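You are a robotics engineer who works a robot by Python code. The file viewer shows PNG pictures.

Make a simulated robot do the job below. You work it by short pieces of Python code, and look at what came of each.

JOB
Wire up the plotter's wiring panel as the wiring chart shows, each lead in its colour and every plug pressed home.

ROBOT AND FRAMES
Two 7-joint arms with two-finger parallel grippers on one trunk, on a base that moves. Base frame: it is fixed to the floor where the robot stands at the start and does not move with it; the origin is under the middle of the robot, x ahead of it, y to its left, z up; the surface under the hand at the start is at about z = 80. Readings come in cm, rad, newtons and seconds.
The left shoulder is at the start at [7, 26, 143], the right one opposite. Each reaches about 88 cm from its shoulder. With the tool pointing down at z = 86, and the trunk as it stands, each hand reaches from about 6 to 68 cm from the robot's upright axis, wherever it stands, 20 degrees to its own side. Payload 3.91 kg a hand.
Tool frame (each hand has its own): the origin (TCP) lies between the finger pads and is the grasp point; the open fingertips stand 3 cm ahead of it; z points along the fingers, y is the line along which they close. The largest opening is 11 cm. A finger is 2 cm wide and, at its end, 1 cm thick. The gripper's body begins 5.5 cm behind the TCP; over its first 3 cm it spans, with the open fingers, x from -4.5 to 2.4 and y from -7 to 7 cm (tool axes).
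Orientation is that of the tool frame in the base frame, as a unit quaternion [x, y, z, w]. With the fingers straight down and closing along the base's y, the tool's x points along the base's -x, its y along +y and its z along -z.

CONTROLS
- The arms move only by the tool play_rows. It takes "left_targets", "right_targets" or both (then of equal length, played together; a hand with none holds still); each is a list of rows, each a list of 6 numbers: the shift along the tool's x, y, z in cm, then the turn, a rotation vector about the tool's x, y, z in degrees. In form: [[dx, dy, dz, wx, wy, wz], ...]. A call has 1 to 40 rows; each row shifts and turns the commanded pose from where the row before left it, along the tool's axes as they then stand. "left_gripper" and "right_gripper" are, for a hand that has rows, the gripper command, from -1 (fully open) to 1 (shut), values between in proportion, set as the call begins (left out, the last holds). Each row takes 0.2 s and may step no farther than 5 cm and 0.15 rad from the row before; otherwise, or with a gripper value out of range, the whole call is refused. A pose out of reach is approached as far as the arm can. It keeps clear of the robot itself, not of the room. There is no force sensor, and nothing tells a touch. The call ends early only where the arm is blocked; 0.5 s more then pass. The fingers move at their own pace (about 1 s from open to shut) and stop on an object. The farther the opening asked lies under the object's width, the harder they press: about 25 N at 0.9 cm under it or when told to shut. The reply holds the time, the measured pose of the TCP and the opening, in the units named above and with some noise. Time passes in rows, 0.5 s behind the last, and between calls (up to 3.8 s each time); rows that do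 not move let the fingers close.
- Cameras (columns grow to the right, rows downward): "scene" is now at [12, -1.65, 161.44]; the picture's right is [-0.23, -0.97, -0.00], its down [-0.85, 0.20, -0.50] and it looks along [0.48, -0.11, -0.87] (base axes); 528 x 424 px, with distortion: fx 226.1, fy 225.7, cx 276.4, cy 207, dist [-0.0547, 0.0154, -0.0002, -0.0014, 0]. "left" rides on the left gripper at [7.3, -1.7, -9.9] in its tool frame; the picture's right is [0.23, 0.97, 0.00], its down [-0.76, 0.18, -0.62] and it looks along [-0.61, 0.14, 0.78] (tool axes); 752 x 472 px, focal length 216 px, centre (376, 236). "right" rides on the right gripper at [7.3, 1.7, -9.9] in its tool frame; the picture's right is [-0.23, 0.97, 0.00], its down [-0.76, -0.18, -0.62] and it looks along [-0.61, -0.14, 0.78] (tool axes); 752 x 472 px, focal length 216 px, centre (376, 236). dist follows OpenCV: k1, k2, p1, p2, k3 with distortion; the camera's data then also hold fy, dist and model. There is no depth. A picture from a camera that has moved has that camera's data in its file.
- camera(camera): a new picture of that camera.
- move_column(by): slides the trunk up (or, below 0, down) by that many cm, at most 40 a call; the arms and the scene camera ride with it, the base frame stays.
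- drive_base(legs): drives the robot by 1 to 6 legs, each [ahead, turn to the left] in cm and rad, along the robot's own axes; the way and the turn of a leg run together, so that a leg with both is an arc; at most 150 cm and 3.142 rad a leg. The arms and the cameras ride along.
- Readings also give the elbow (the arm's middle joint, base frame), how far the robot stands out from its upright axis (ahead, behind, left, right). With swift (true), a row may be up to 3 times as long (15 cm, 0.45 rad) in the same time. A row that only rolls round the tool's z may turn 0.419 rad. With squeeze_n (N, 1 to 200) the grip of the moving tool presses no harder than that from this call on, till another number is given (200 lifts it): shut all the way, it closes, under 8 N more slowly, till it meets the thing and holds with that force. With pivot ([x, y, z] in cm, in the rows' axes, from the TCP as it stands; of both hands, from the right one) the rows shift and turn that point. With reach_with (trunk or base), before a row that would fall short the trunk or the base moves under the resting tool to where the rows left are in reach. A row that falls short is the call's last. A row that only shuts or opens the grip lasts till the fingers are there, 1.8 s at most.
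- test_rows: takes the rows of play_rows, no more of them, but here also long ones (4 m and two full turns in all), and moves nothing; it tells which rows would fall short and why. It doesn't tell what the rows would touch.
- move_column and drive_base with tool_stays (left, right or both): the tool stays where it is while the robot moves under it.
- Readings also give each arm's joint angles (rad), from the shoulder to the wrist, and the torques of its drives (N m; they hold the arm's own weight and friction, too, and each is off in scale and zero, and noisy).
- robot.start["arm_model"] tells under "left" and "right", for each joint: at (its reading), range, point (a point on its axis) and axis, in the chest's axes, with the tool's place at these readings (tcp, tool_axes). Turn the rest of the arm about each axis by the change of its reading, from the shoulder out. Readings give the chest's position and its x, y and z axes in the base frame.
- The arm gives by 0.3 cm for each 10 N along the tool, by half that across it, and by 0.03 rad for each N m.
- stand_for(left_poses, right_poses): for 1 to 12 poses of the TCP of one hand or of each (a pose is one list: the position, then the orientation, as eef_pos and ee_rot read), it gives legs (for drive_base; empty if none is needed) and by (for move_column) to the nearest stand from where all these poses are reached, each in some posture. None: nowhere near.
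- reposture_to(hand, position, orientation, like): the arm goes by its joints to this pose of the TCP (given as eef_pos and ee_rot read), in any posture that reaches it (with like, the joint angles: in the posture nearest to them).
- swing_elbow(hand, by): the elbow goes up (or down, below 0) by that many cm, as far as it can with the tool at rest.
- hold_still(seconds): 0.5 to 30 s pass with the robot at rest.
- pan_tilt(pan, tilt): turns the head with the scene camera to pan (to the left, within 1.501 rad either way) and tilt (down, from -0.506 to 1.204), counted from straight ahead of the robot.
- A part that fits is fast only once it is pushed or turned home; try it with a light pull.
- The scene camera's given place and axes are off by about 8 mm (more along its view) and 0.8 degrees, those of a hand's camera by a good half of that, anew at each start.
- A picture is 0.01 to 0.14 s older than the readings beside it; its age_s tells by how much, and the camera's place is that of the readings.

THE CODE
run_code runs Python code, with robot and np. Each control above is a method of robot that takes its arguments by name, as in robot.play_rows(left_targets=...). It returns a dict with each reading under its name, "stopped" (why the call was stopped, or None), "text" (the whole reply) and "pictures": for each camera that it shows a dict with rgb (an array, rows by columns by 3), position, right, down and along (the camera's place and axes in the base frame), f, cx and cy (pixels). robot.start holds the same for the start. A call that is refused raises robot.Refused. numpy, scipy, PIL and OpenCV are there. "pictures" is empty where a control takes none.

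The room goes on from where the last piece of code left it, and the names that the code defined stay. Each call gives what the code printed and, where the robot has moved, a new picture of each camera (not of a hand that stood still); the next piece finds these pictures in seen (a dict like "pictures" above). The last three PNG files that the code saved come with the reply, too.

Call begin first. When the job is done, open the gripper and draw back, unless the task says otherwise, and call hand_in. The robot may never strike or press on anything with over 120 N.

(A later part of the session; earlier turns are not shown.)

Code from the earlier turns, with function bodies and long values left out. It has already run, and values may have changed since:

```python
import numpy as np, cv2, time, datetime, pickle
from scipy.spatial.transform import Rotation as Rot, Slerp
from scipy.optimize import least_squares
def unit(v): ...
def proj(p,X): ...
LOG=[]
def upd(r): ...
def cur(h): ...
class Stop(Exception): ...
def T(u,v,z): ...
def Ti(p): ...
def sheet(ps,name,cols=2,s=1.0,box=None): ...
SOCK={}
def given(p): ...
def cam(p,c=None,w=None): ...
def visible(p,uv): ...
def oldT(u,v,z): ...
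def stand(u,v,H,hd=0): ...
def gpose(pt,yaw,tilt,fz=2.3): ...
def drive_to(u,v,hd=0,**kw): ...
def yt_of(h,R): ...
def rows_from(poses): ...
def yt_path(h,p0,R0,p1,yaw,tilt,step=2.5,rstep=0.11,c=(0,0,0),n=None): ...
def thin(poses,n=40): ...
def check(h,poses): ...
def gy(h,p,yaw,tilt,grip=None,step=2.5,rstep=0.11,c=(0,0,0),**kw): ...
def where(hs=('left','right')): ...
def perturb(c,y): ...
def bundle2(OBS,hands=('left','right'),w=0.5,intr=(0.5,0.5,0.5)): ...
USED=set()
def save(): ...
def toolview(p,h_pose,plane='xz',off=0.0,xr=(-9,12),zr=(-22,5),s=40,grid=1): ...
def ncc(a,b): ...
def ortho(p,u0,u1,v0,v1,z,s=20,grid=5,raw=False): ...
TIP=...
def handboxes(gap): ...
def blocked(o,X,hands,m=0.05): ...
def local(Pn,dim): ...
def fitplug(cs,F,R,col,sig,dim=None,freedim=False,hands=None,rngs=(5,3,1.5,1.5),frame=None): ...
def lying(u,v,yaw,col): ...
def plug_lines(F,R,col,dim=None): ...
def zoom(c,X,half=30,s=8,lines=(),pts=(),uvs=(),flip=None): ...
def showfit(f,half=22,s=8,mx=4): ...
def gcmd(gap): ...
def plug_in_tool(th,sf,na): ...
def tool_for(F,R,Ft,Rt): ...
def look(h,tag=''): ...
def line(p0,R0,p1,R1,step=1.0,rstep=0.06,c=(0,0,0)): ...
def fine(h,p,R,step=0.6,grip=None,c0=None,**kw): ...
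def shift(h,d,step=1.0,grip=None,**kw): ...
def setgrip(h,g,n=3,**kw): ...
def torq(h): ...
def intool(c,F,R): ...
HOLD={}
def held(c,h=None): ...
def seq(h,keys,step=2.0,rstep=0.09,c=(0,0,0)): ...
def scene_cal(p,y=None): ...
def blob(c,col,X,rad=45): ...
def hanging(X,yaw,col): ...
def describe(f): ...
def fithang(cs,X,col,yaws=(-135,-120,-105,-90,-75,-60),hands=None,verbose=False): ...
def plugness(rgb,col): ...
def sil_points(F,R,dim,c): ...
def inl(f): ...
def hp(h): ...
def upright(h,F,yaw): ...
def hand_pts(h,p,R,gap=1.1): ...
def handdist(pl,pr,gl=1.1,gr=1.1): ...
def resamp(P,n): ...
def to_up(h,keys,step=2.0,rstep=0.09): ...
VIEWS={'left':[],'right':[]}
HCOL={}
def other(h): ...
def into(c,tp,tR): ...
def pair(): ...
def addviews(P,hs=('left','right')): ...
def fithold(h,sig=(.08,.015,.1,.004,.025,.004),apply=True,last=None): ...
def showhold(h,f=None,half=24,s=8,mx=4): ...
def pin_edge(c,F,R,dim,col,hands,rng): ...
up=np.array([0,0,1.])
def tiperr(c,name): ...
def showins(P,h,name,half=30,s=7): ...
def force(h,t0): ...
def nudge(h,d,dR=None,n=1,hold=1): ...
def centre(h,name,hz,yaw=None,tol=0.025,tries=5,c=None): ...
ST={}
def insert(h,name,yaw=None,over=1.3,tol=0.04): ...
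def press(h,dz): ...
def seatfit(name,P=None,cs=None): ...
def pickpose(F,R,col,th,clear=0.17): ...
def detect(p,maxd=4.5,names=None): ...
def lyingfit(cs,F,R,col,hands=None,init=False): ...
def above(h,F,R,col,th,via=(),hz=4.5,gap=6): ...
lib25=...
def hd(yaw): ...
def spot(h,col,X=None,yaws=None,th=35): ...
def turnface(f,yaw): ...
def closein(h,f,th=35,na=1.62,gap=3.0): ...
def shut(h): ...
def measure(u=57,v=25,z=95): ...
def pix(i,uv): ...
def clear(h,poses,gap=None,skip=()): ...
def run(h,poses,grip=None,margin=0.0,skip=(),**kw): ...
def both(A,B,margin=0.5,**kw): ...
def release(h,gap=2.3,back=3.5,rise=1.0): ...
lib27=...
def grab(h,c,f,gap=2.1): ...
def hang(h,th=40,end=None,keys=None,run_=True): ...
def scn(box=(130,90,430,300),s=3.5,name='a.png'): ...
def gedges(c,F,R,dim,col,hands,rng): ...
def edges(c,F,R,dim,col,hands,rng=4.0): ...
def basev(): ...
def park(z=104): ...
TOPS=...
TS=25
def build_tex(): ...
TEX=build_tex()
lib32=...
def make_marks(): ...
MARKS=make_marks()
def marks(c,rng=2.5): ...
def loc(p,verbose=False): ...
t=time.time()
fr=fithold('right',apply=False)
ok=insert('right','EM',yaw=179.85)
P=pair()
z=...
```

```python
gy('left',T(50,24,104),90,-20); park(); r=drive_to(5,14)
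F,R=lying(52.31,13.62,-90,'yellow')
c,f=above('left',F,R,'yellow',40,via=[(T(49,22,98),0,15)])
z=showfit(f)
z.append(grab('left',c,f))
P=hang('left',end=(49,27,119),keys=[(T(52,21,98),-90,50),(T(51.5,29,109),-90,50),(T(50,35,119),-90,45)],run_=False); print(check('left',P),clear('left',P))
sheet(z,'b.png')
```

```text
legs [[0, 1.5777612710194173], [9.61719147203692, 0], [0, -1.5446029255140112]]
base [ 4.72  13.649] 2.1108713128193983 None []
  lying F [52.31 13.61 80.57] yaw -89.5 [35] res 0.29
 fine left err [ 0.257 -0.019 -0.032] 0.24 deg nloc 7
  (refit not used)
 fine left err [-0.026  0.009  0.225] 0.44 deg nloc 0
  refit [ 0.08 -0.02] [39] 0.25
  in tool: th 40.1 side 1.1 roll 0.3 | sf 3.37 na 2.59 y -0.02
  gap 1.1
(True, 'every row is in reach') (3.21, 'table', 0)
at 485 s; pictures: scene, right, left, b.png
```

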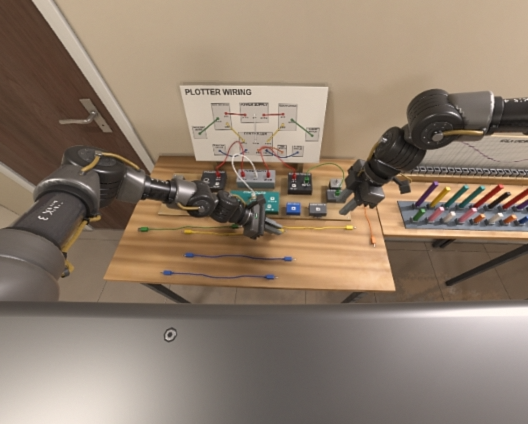

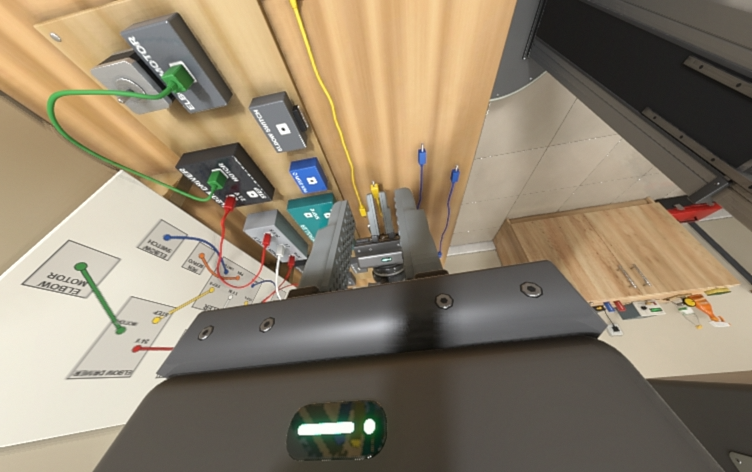

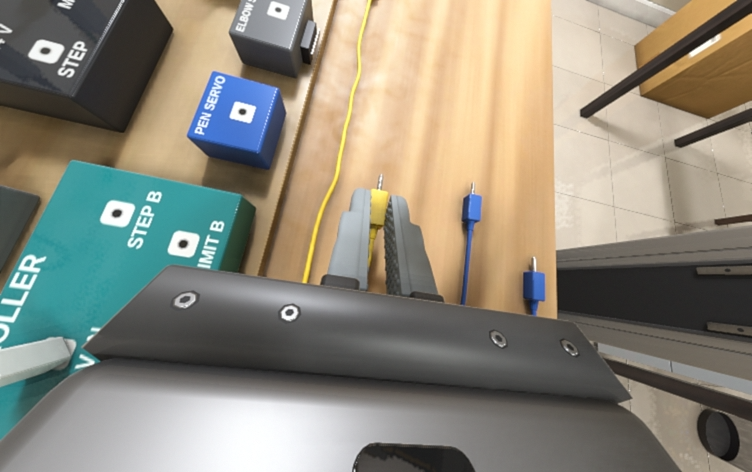

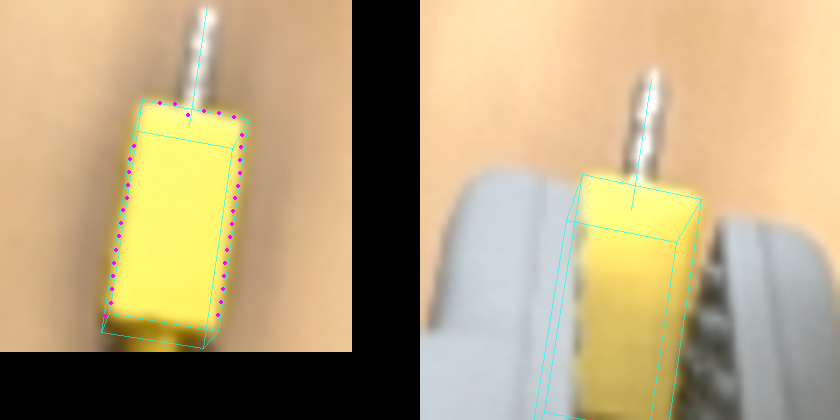

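```python
run('left',P); upd(robot.hold_still(seconds=2))
f=spot('right','yellow'); f=turnface(f,-90); describe(f)
g=closein('right',f); sheet(showfit(g,28,7),'a.png',4)
```

```text
hanging at [50.19 21.77 90.96] [1.2 1.1]
  F [50.14 21.78 89.66] lean U -0.5 V 2.2 face yaw -89.8 n [34, 36] res 0.17 sd [0.03 0.02 0.04] [3.  1.7 0.7]
  F [50.14 21.78 89.66] lean U -0.5 V 2.2 face yaw -89.8 n [34, 36] res 0.17 sd [0.03 0.02 0.04] [3.  1.7 0.7]
  F [50.16 21.8  89.67] lean U -0.8 V 2.2 face yaw -90.6 n [33, 36, 43] res 0.12 sd [0.02 0.01 0.03] [0.8 1.4 0.4]
 fine right err [ 0.013 -0.038 -0.023] 0.14 deg nloc 30
  F [50.16 21.79 89.68] lean U -0.3 V 2.4 face yaw -87.7 n [34, 36, 45, 54] res 0.21 sd [0.01 0.01 0.03] [0.6 1.3 0.3]
  in tool: th 34.9 side -0.5 roll 2.9 | sf 3.38 na 1.63 y 0.02
at 511 s; pictures: scene, right, left, a.png
```

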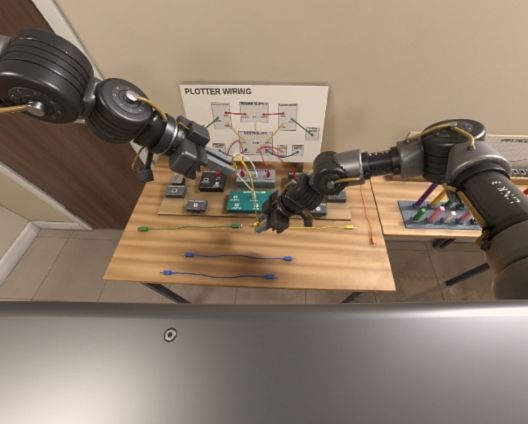

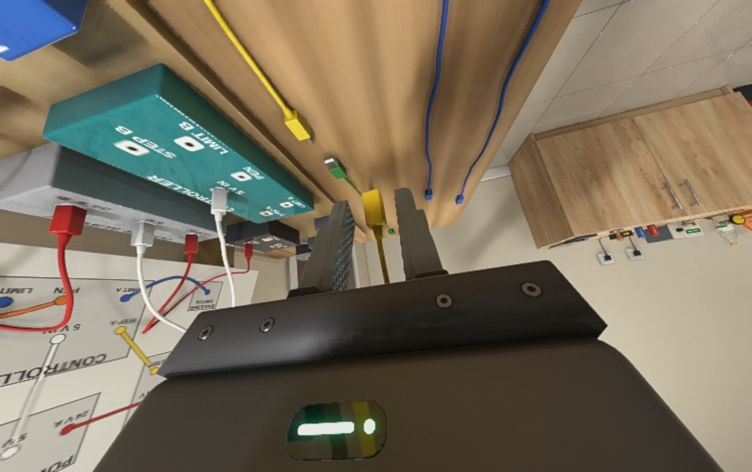

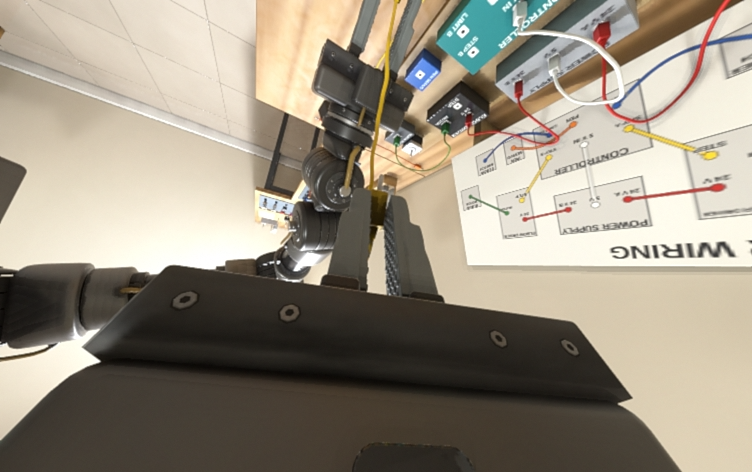

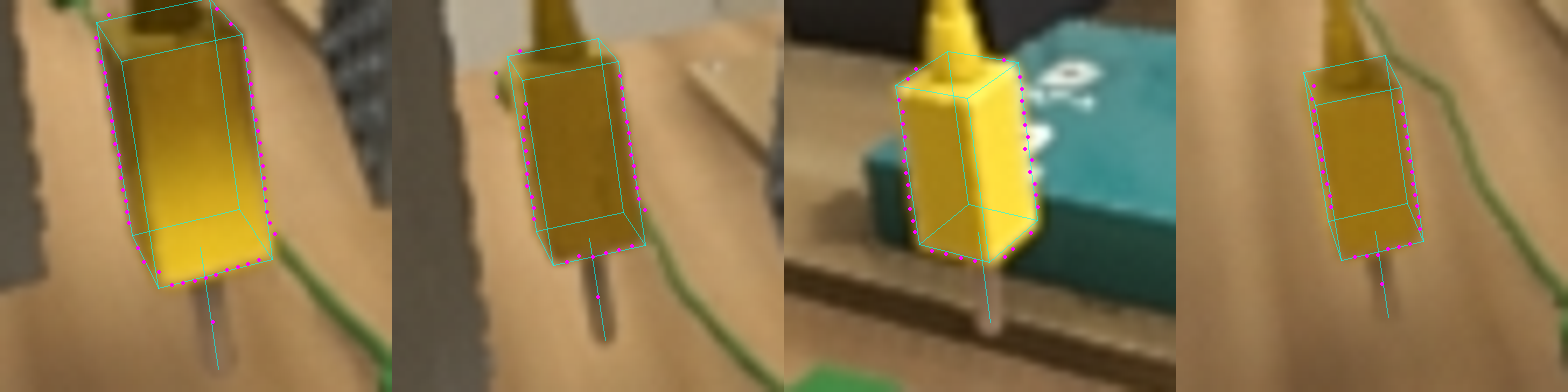

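```python
for k in ('yellow','blue','orange'): TIP[k]=(1.42,0.35,0.35)
lib33 = r'''
PRIOR={}
def measure(u=57,v=25,z=95):
    for h in HOLD: PRIOR[h]=HOLD[h]
    both(to_up('left',[(T(u,v+5,z+1),135)]),to_up('right',[(T(u,v-5,z),-135)])); addviews(pair())
    both(to_up('left',[(T(u,v+3.4,z-3),135)]),to_up('right',[(T(u,v-3.4,z-3),-135)])); P=pair(); addviews(P); print('  nloc',P['left']['nloc'],P['right']['nloc'])
def refit(h,apply=True,last=None):
    old=HOLD[h]; HOLD[h]=PRIOR[h]; f=fithold(h,sig=(.08,.006,.1,.002,.025,.002),last=last)
    if f is None or not apply: HOLD[h]=old
    return f
'''
open('lib33.py','w').write(lib33); exec(lib33)
shut('right'); measure(54,14,95); refit('left'); refit('right')
both(to_up('left',[(T(60,19,91),150),(SOCK['C_SB']+3*up,152)]),to_up('right',[(T(63,9,91),-140),(SOCK['ED_ST']+3*up,-145)]))
where(); P=pair(); addviews(P); fl=refit('left'); fr=refit('right'); tiperr(P['left'],'C_SB'); tiperr(P['right'],'ED_ST')
sheet(showhold('left',fl)+showhold('right',fr),'a.png',4)
```

```text
gap 1.12
  hands at least 6.8 cm apart
  hands at least 3.7 cm apart
  nloc 39 23
  in tool: th 40.8 side 0.0 roll -0.0 | sf 3.28 na 2.49 y 0.00
   n [29, 28, 19] res 0.21 sd [0.013 0.005 0.009] 0.4
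  in tool: th 35.2 side 0.0 roll -0.0 | sf 3.22 na 1.38 y 0.00
   n [19, 7, 16] res 0.10 sd [0.011 0.005 0.011] 0.5
  hands at least 3.8 cm apart
left [63.78 19.31 90.09] [152.  -40.5] gap 1.11 q [ 1.32  0.28 -2.02  1.57 -0.41 -0.67  2.04] elbow [ 46.  49. 123.]
right [70.9   9.2  90.66] [-144.9  -35.2] gap 1.12 q [ 1.31  0.3  -1.87  1.3  -0.55 -0.36  1.86] elbow [ 49. -19. 122.]
  in tool: th 40.8 side 0.0 roll 0.0 | sf 3.29 na 2.48 y -0.00
   n [28, 29, 19, 14] res 0.21 sd [0.008 0.006 0.008] 0.4
  in tool: th 35.0 side 0.0 roll 0.0 | sf 3.24 na 1.36 y 0.00
   n [19, 16, 12] res 0.09 sd [0.013 0.006 0.01 ] 0.5
  left tip-socket U -0.170 V 0.078 z 1.514 | lean -0.1 0.3 | nloc 42
  right tip-socket U -0.108 V 0.094 z 1.553 | lean 0.1 0.5 | nloc 33
at 520 s; pictures: scene, right, left, a.png
```

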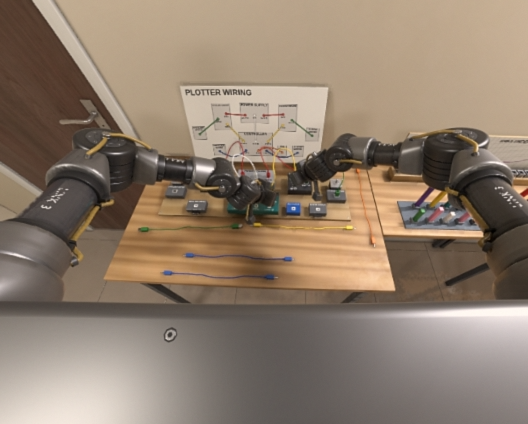

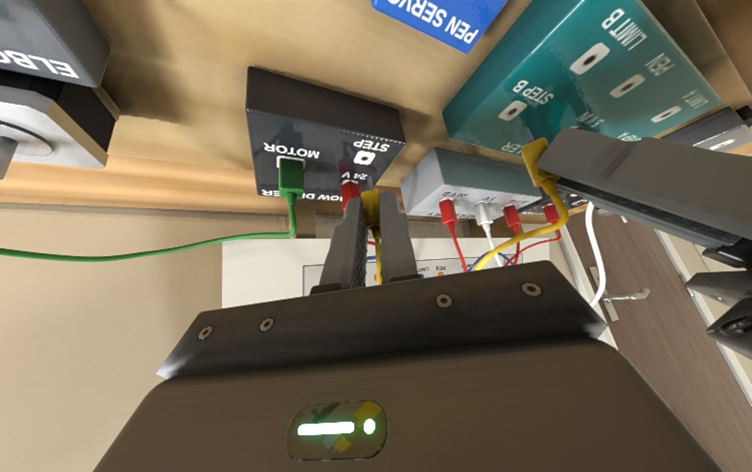

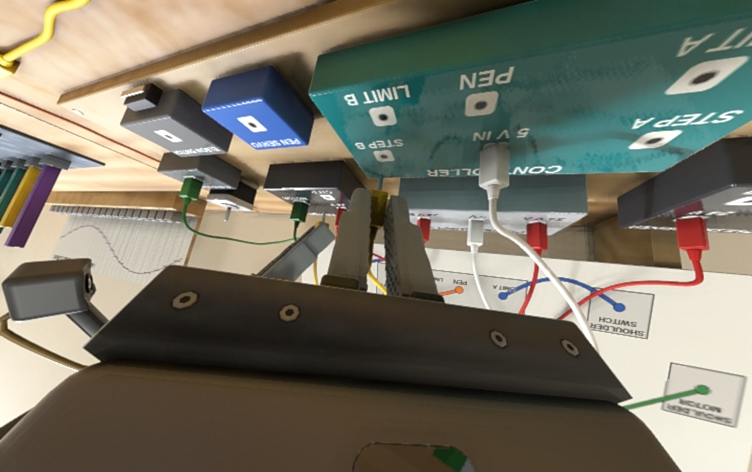

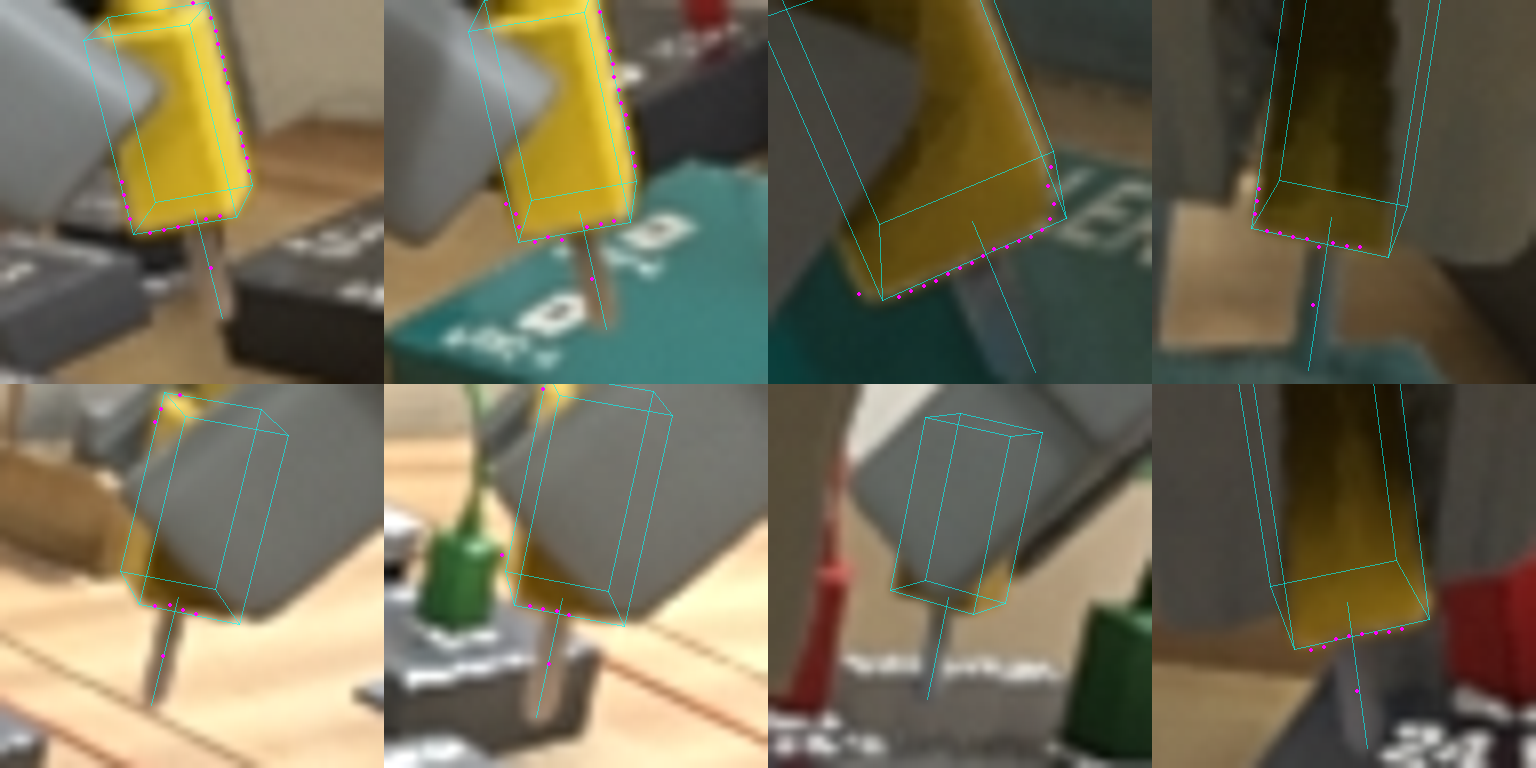

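```python
HOLD['left']=plug_in_tool(40.8,3.29,2.455); HOLD['right']=plug_in_tool(35.0,3.24,1.37)
lib34 = r'''
def centre(h,name,hz,yaw=None,tol=0.04,tries=5,c=None):
    c=c or look(h)
    for i in range(tries):
        F,R=held(c); e=tiperr(c,name); rv=np.cross(R[:,0],[0,0,-1.])
        if yaw is not None:
            n=Ti(-R[:,2]); rv=rv+np.array([0,0,1.])*np.radians((yaw-np.degrees(np.arctan2(n[1],n[0]))+180)%360-180)
        if np.hypot(e[0],e[1])<tol and abs(e[2]-hz)<0.15 and np.linalg.norm(rv)<0.012: break
        tl=TIP[HCOL[h]][0]; gain=1 if i==0 else 0.7
        dR=Rot.from_rotvec(rv*(1 if np.linalg.norm(rv)>0.008 else 0)).as_matrix(); Fn=F+R[:,0]*tl-(dR@R[:,0])*tl
        d=Ti(Fn-F)-gain*(e-[0,0,hz]); nudge(h,d,dR,n=max(1,int(np.ceil(np.linalg.norm(d)/0.6)),int(np.ceil(np.linalg.norm(rv)/0.05))),hold=2); c=look(h)
    else: tiperr(c,name)
    return c
def insert(h,name,yaw=None,over=1.2,tol=0.05,hz=0.3):
    tl=TIP[HCOL[h]][0]; c=centre(h,name,hz,yaw,tol=tol,tries=5); F,R=held(c); e=Ti(F+R[:,0]*tl-SOCK[name])
    t0=torq(h); z=e[2]; d=0.55+z; nudge(h,(-e[0]*.6,-e[1]*.6,-d),n=4); z-=d
    c=look(h); print('  cmd %.2f'%z,force(h,t0).round(1),end=''); e=tiperr(c,name); ST[h]=dict(z=z,t0=t0,name=name,e=e)
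    if e[2]>-0.17 or np.hypot(e[0],e[1])>0.13: print('  NOT ENTERED'); return False
    for zt in (-tl-0.55,-tl-over):
        nudge(h,(0,0,zt-z),n=3,hold=2); z=zt; c=look(h); print('  cmd %.2f'%z,force(h,t0).round(1),end=''); e=tiperr(c,name); ST[h].update(z=z,e=e)
    return e[2]<-tl+0.2
'''
open('lib34.py','w').write(lib34); exec(lib34)
ok=insert('right','ED_ST'); print(ok); P=pair(); z=showins(P,'right','ED_ST',24,8)
if ok: release('right'); z+=seatfit('ED_ST')
sheet(z,'a.png',4)
```

```text
right tip-socket U -0.099 V 0.098 z 1.551 | lean 0.1 0.4 | nloc 33
  right tip-socket U 0.055 V 0.090 z 0.314 | lean 0.1 0.4 | nloc 26
  right tip-socket U 0.052 V 0.077 z 0.307 | lean 0.1 0.4 | nloc 26
  right tip-socket U -0.049 V -0.036 z 0.296 | lean 0.0 0.4 | nloc 32
  right tip-socket U -0.045 V -0.027 z 0.294 | lean 0.0 0.4 | nloc 33
  right tip-socket U -0.004 V 0.075 z 0.260 | lean 0.1 0.4 | nloc 24
  cmd -0.55 [ 1.4  1.  -0.2]  right tip-socket U -0.000 V 0.002 z -0.375 | lean 0.2 0.4 | nloc 30
  cmd -1.97 [ 0.3 -0.2  8.2]  right tip-socket U 0.006 V 0.016 z -1.361 | lean 0.5 0.5 | nloc 25
  cmd -2.62 [ 4.   3.7 11.9]  right tip-socket U 0.011 V 0.024 z -1.364 | lean 0.8 0.8 | nloc 27
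True
  unloaded [-2.1 -0.8 -1. ]
  ED_ST face above socket 0.086 +- 0.017 [28, 31]
at 531 s; pictures: scene, right, a.png
```

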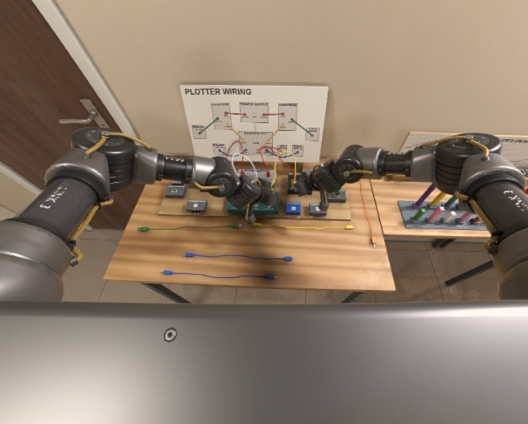

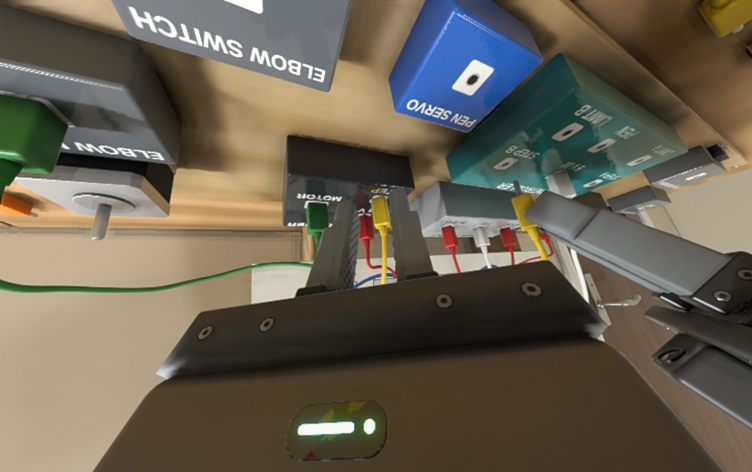

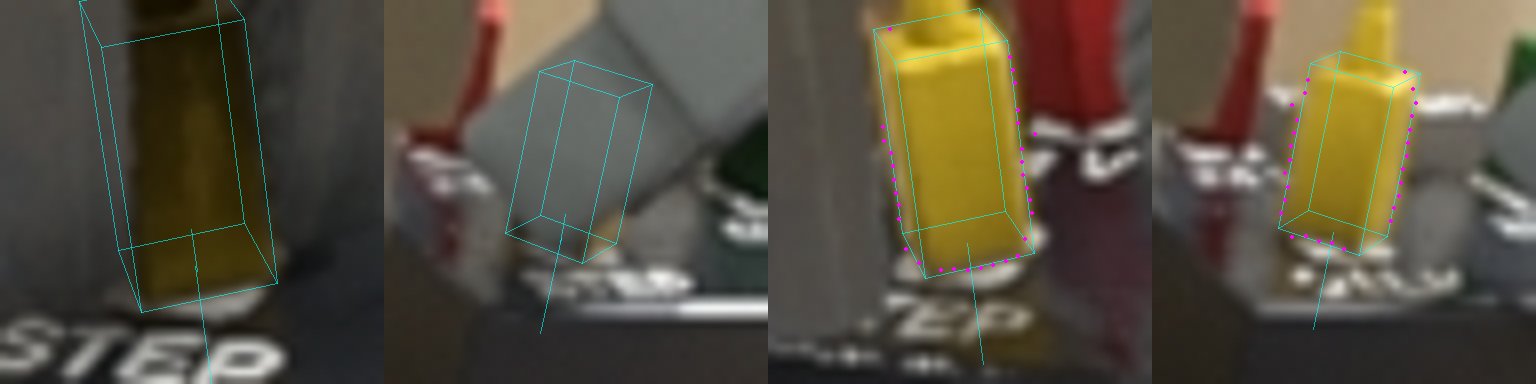

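```python
ok=insert('left','C_SB'); print(ok); P=pair(); z=showins(P,'left','C_SB',24,8)
if ok:
    release('left'); z+=seatfit('C_SB')
    shift('right',(-10,-6,9),1.5); shift('left',(-8,5,9),1.5)
sheet(z,'b.png',4); scn((150,110,370,250),5)
```

```text
left tip-socket U -0.183 V 0.087 z 1.527 | lean -0.1 0.3 | nloc 38
  left tip-socket U -0.025 V 0.102 z 0.320 | lean -0.1 0.2 | nloc 35
  left tip-socket U -0.003 V -0.016 z 0.323 | lean -0.1 0.3 | nloc 35
  cmd -0.55 [ 0.4 -1.2 -0.8]  left tip-socket U -0.014 V 0.006 z -0.354 | lean -0.1 0.2 | nloc 27
  cmd -1.97 [-4.1  3.7 12.1]  left tip-socket U 0.020 V 0.016 z -1.381 | lean 0.4 -0.1 | nloc 11
  cmd -2.62 [-2.1  2.8 19.1]  left tip-socket U 0.057 V -0.025 z -1.389 | lean 1.1 -0.4 | nloc 15
True
  unloaded [-0.2  1.6 -0.2]
  C_SB face above socket 0.013 +- 0.052 [21, 33]
at 544 s; pictures: scene, right, left, b.png, a.png
```

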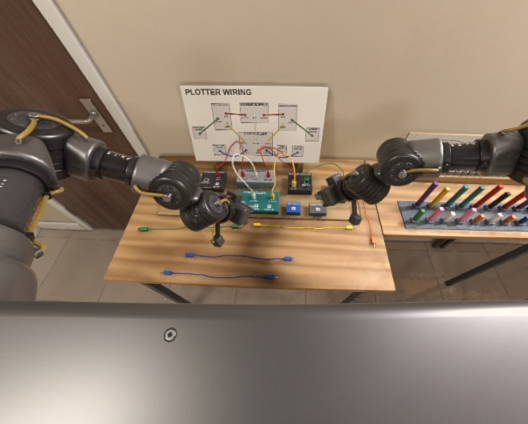

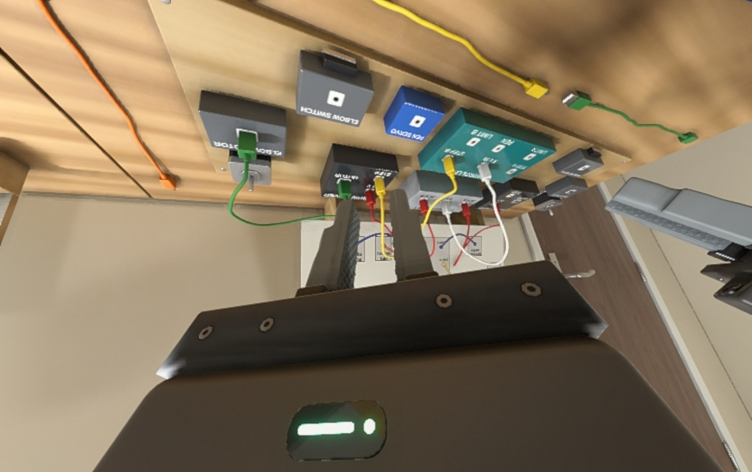

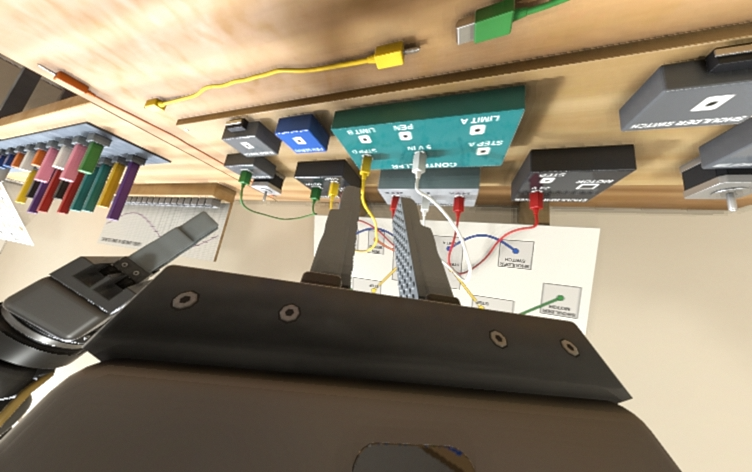

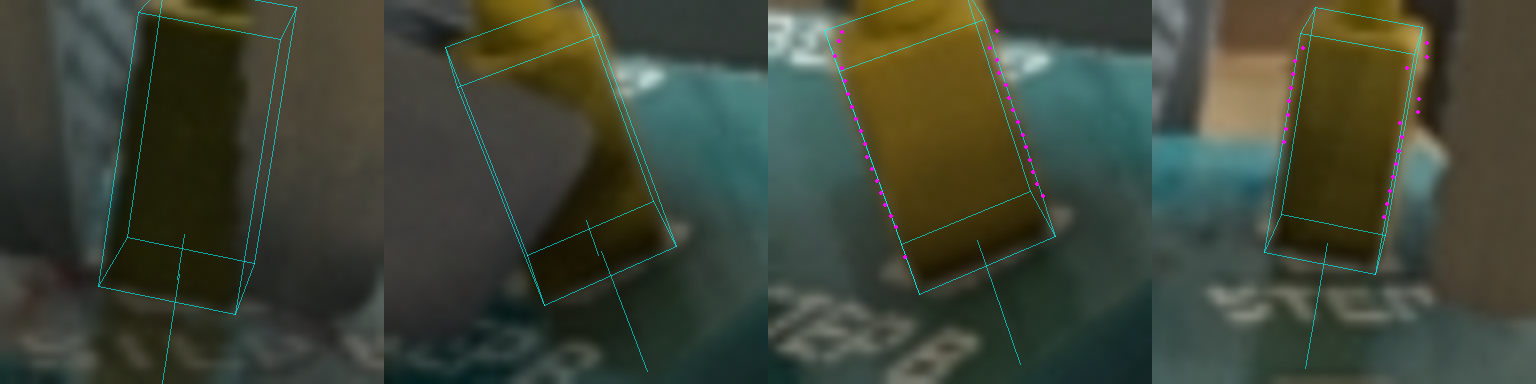

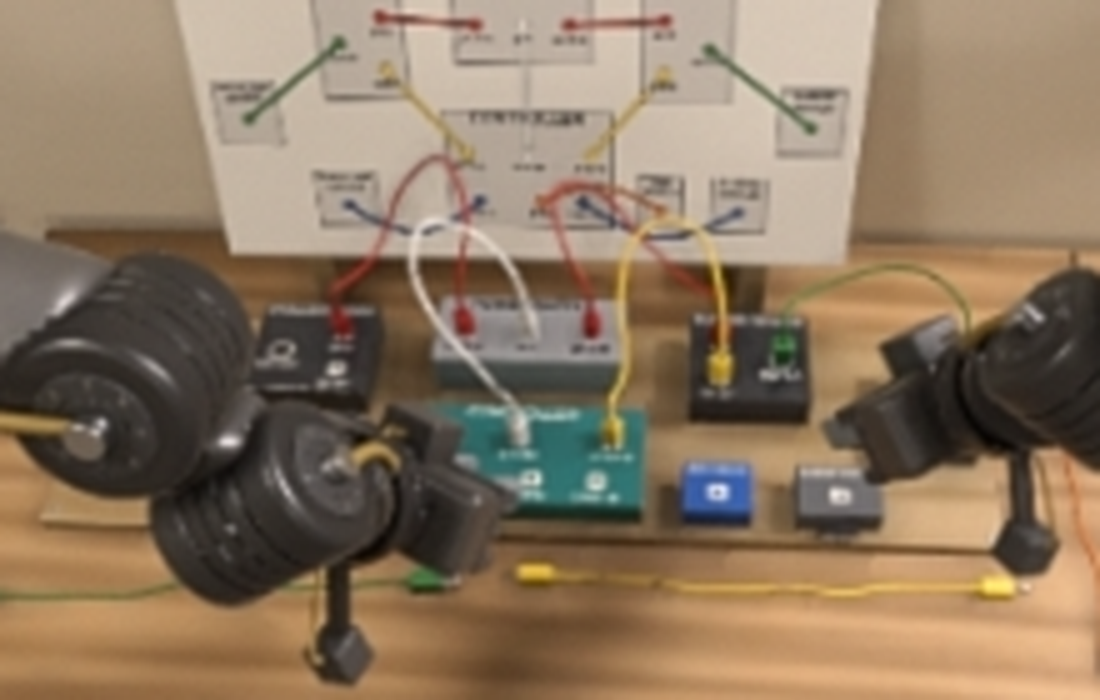

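```python
park(); r=drive_to(5,47)
F,R=lying(55.39,30.01,-86,'green')
pg,Rg,_,_=pickpose(F,R,'green',42); print(clear('left',[(pg,Rg)],2.4,skip=('table',)))
c,f=above('left',F,R,'green',42,via=[(T(49,48,98),0,15),(T(51,38,96),-70,40)])
where(); sheet(showfit(f),'b.png')
```

```text
legs [[0, 1.5235700849506557], [33.35249345822594, 0], [0, -1.562411739445249]]
base [ 3.944 46.679] 0.9649557225577539 None []
(0.74, 'panel', 0)
  lying F [55.4  29.98 80.57] yaw -85.8 [40] res 0.30
left [55.09 33.16 87.69] [-85.9  48.2] gap 5.98 q [ 1.28 -0.04 -2.2   1.2  -0.08  0.11 -1.76] elbow [ 46.  70. 120.]
right [ 48.7   26.2  104.15] [-90.9 -19.8] gap 2.99 q [ 1.74  0.8  -1.97  2.13 -0.94  0.04  1.33] elbow [ 40.  -3. 136.]
at 567 s; pictures: scene, right, left, b.png
```

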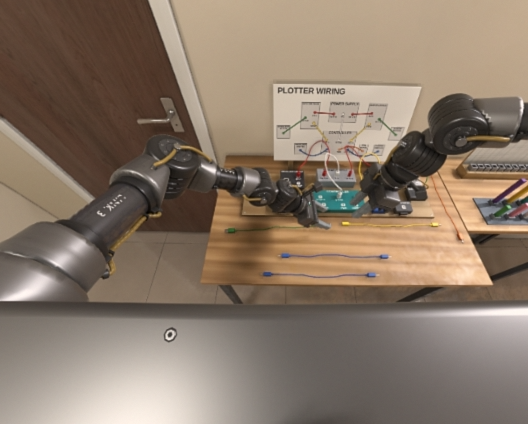

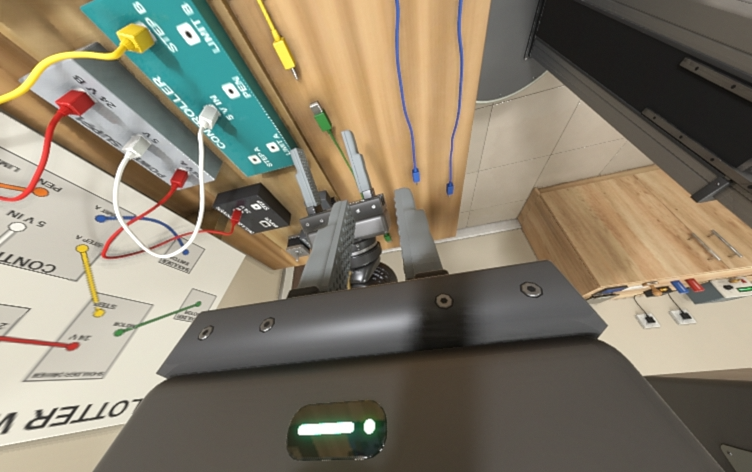

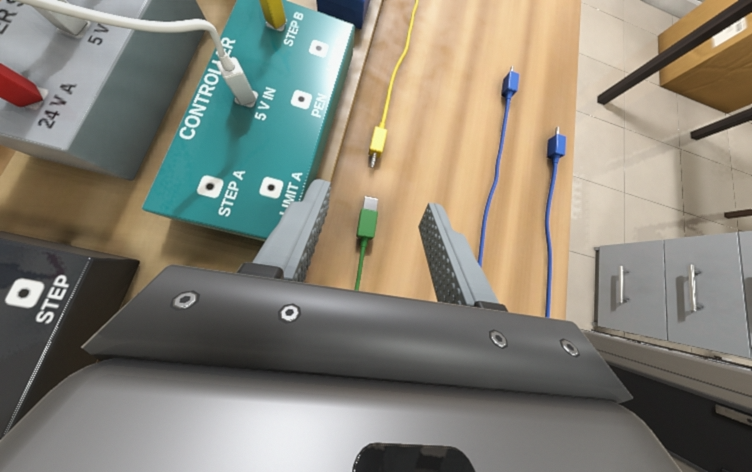

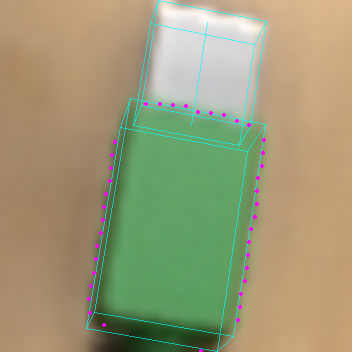

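```python
lib35 = lib27[lib27.index('def grab'):lib27.index('def hang')].replace("c=fine(h,pg,Rg,step=0.4,c0=c,margin=-0.05); g=refit(c,f);","c=fine(h,pg,Rg,step=0.4,c0=c,margin=-0.05)\n    if c['tp'][2]-pg[2]>0.12: c=fine(h,c['tp']-up*(c['tp'][2]-pg[2]-0.03),c['tR'],step=0.4,c0=c,margin=-0.05)\n    g=refit(c,f);")
open('lib35.py','w').write(lib35); exec(lib35)
shift('right',(0,-7,0),2)
z=grab('left',c,f)
P=hang('left',th=42,end=(49,59,119),keys=[(T(54.5,38,98),-86,48),(T(52.5,46,109),-86,48),(T(50,53,119),-86,45)],run_=False); print(check('left',P),clear('left',P))
run('left',P); upd(robot.hold_still(seconds=2))
f=spot('right','green'); f=turnface(f,-90); describe(f); sheet([z]+showfit(f,26,8),'a.png',4)
```

```text
fine left err [ 0.045  0.001 -0.102] 0.22 deg nloc 19
  refit [0.02 0.01] [47] 0.1
 fine left err [0.099 0.076 0.011] 0.46 deg nloc 1
  refit [ 0.01 -0.04] [52] 0.11
  in tool: th 42.3 side 0.1 roll -0.3 | sf 3.32 na 2.43 y 0.09
  gap 1.41
(True, 'every row is in reach') (2.57, 'panel', 0)
  hanging at [50.59 53.16 91.02] [0.8 0.7]
  F [50.59 53.2  89.73] lean U -1.0 V -0.6 face yaw -101.9 n [46, 38] res 0.14 sd [0.02 0.01 0.02] [1.1 1.1 0.5]
  F [50.59 53.2  89.73] lean U -1.0 V -0.6 face yaw -101.9 n [46, 38] res 0.14 sd [0.02 0.01 0.02] [1.1 1.1 0.5]
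at 597 s; pictures: scene, right, left, a.png
```

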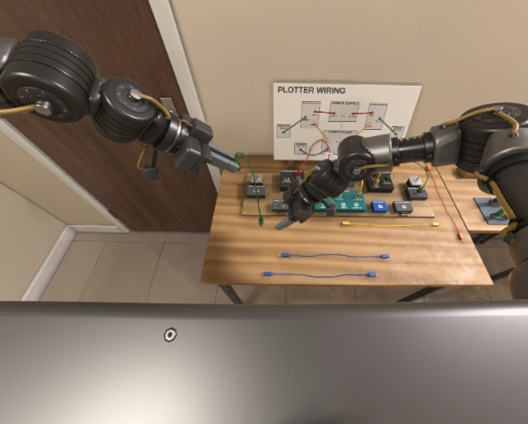

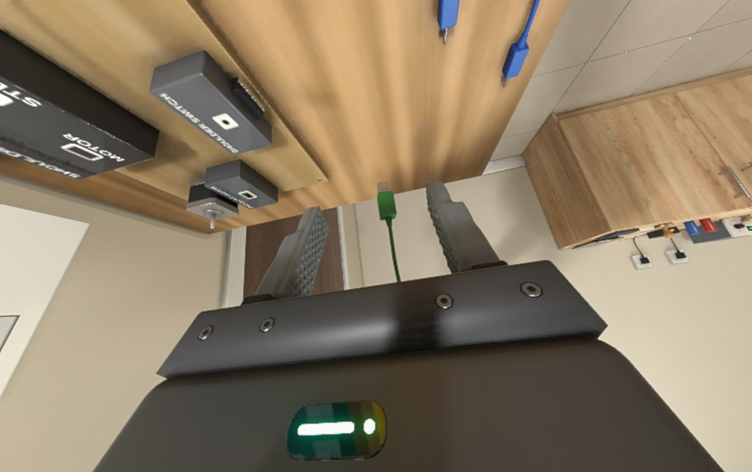

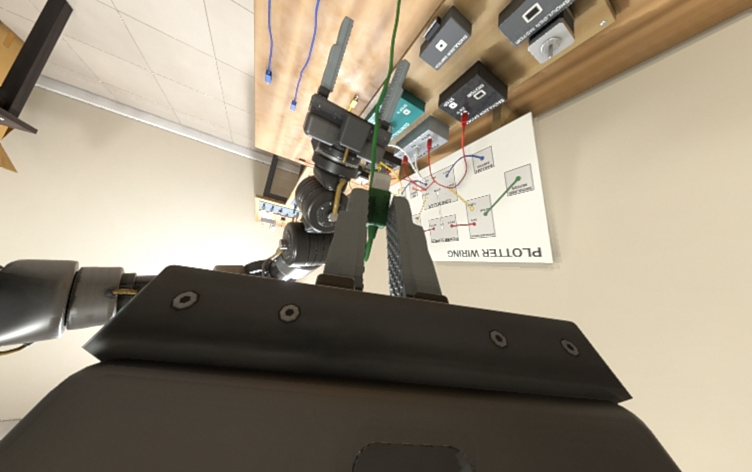

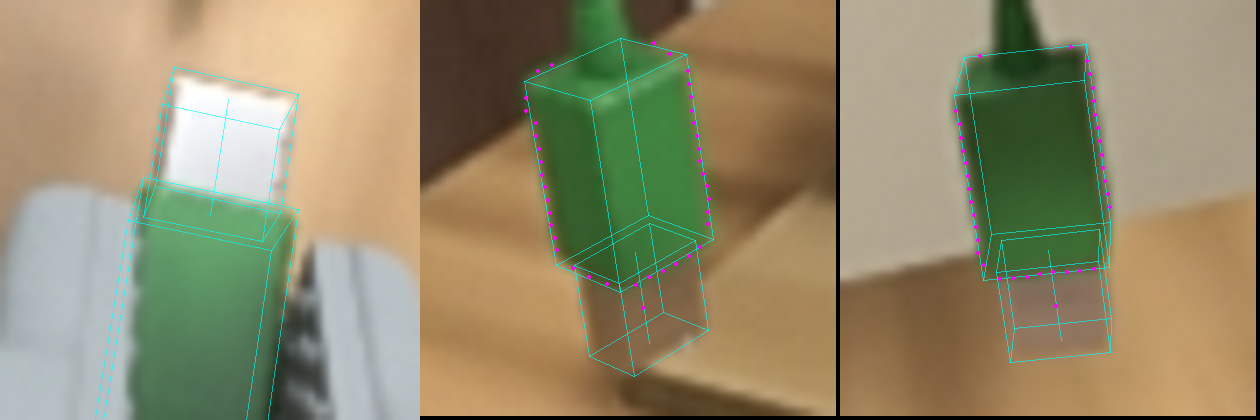

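```python
lib36=lib25[lib25.index('def closein'):lib25.index('def shut')].replace('+0.3;','+0.36;').replace('na=1.62','na=1.68'); open('lib36.py','w').write(lib36); exec(lib36)
g=closein('right',f,gap=3.3)
if abs(g['y'])>0.3: raise Stop('off centre')
shut('right'); measure(55,48,95); refit('left'); refit('right')
both(to_up('left',[(T(62,54,92),115),(T(68.5,54.5,90.5),98)]),to_up('right',[(T(64,44.5,92),-165),(SOCK['SD_M']+2.6*up,-180)]))
where(); P=pair(); addviews(P); fl=refit('left'); fr=refit('right'); tiperr(P['right'],'SD_M')
sheet(showhold('left',fl,half=32,s=6)+showhold('right',fr),'a.png',4)
```

```text
F [50.6  53.2  89.74] lean U 0.3 V -0.4 face yaw -106.6 n [46, 38, 49] res 0.17 sd [0.01 0.01 0.02] [0.9 1.  0.4]
 fine right err [-0.069  0.001 -0.04 ] 0.30 deg nloc 21
  F [50.59 53.21 89.73] lean U -0.1 V -0.4 face yaw -105.7 n [47, 40, 48, 63] res 0.20 sd [0.01 0.01 0.02] [0.6 1.  0.3]
  in tool: th 34.9 side 0.5 roll 0.8 | sf 3.42 na 1.71 y -0.05
  gap 1.39
  hands at least 6.4 cm apart
  hands at least 3.4 cm apart
  nloc 13 31
  in tool: th 44.5 side 0.0 roll -0.0 | sf 3.19 na 2.54 y 0.01
   n [31, 31, 25] res 0.24 sd [0.008 0.006 0.009] 0.4
  in tool: th 33.4 side -0.0 roll 0.0 | sf 3.44 na 1.65 y -0.01
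   n [25, 17, 25] res 0.23 sd [0.01  0.005 0.009] 0.6
  hands at least 3.4 cm apart
left [67.75 57.   93.65] [ 98.5 -44.5] gap 1.41 q [ 1.4   0.36 -2.05  1.12 -0.32  0.49  1.16] elbow [ 46.  85. 125.]
right [72.13 45.03 90.32] [-180.4  -33.3] gap 1.38 q [ 1.3  -0.   -1.82  0.98 -0.86 -0.57  2.48] elbow [ 48.  25. 122.]
  in tool: th 42.6 side 0.0 roll -0.0 | sf 3.25 na 2.46 y 0.00
   n [32, 32, 114, 15] res 0.15 sd [0.003 0.005 0.005] 0.2
  in tool: th 33.4 side 0.0 roll 0.0 | sf 3.44 na 1.66 y -0.00
   n [26, 17, 16] res 0.19 sd [0.01  0.006 0.01 ] 0.6
  right tip-socket U -0.186 V 0.047 z 1.316 | lean -0.2 0.3 | nloc 21
at 610 s; pictures: scene, right, left, a.png
```

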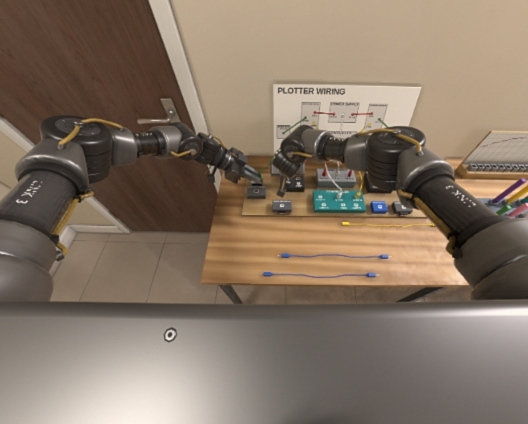

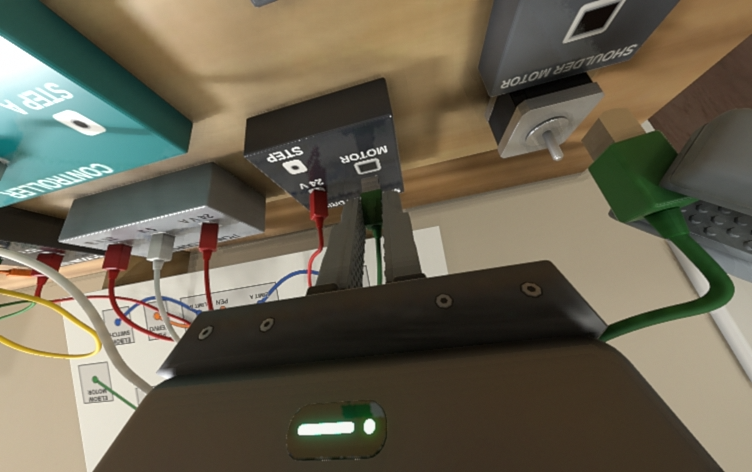

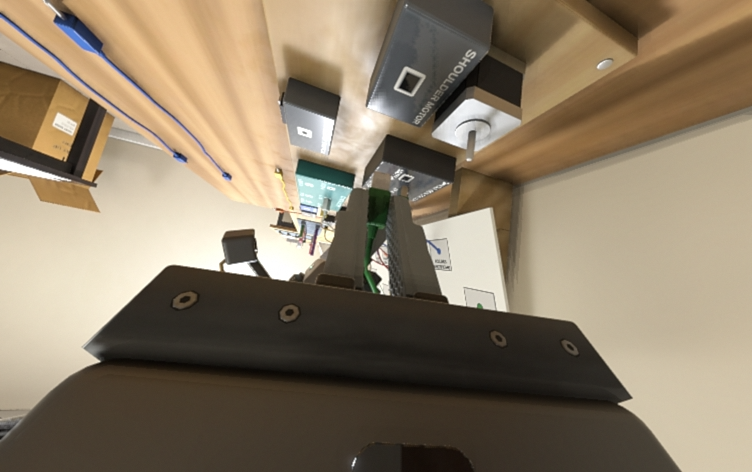

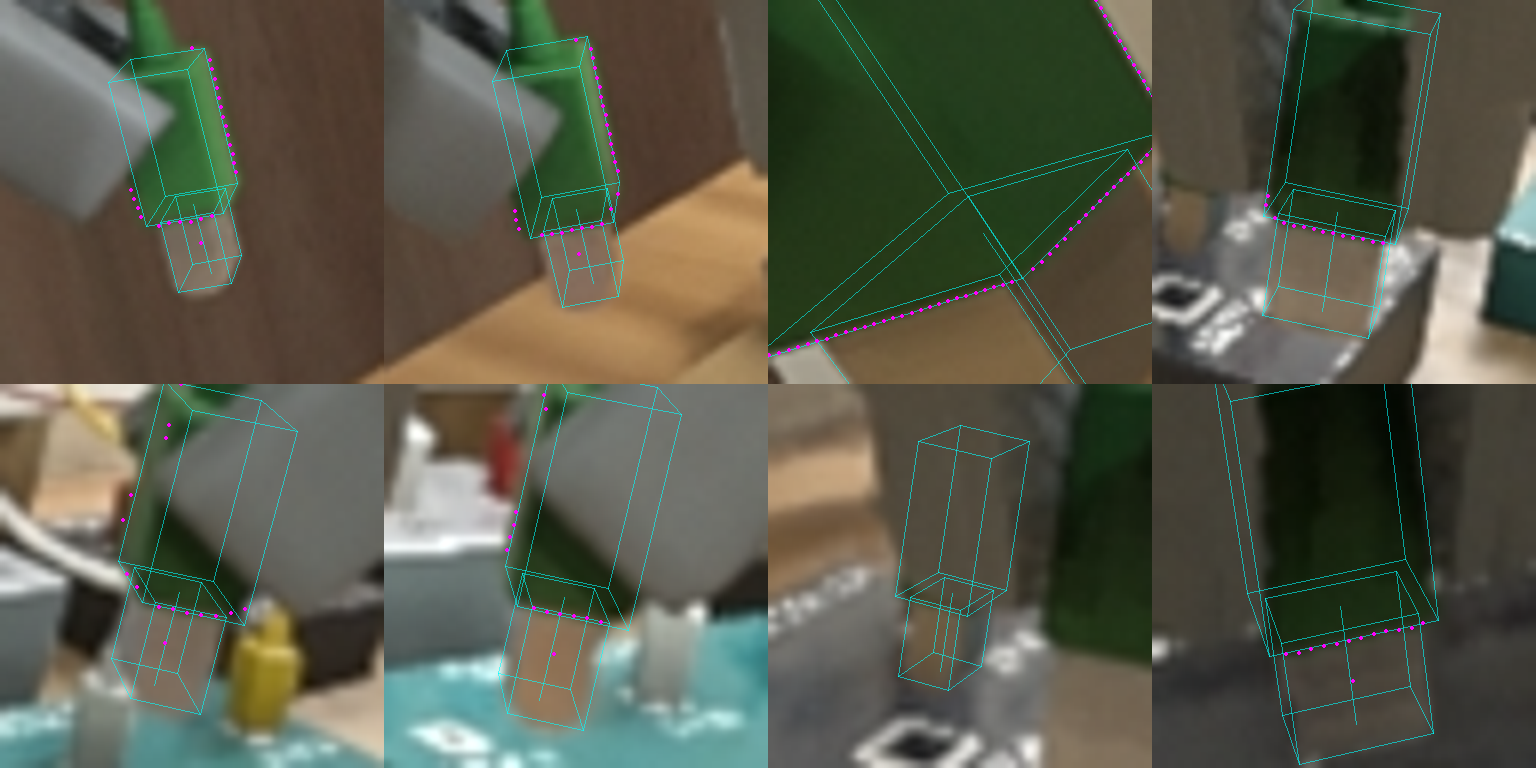

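```python
ok=insert('right','SD_M',yaw=179.85); print(ok); P=pair(); z=showins(P,'right','SD_M',24,8)
if ok:
    release('right'); z+=seatfit('SD_M')
    run('right',seq('right',[(T(63,43,94),-150,-35),(T(62,45,94),-110,-35)],1.5),grip=gcmd(6.5))
    PL_=to_up('left',[(T(66,56.5,89),140),(SOCK['SM']+2.6*up,180)],1.5); print(min(handdist(a,cur('right'),1.4,6.5) for a in PL_))
    run('left',PL_,margin=0.5)
    P=pair(); addviews(P,('left',)); fl=refit('left',apply=False); tiperr(P['left'],'SM'); z+=showins(P,'left','SM',24,8)
sheet(z,'a.png',3)
```

```text
right tip-socket U -0.186 V 0.047 z 1.316 | lean -0.2 0.3 | nloc 21
  right tip-socket U 0.069 V -0.076 z 0.307 | lean -0.0 0.2 | nloc 15
  right tip-socket U -0.059 V 0.059 z 0.302 | lean -0.2 0.3 | nloc 19
  right tip-socket U -0.032 V -0.032 z 0.372 | lean -0.1 0.3 | nloc 20
  cmd -0.55 [0.8 0.2 2.1]  right tip-socket U 0.065 V -0.007 z -0.411 | lean 0.0 0.3 | nloc 18
  cmd -1.75 [-0.7 -1.   9.8]  right tip-socket U 0.051 V 0.002 z -1.157 | lean 0.4 0.2 | nloc 12
  cmd -2.40 [-1.  -1.7 18. ]  right tip-socket U 0.068 V 0.003 z -1.175 | lean 1.0 0.1 | nloc 13
True
  unloaded [-3.1  0.5 -0. ]
  SD_M face above socket 0.102 +- 0.015 [22, 39]
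2.069909825201069
  in tool: th 42.6 side 0.0 roll -0.0 | sf 3.25 na 2.46 y 0.01
   n [32, 32, 112, 6, 26] res 0.15 sd [0.003 0.004 0.005] 0.2
  left tip-socket U -0.038 V -0.018 z 1.531 | lean -0.2 -0.3 | nloc 17
at 626 s; pictures: scene, right, left, a.png
```

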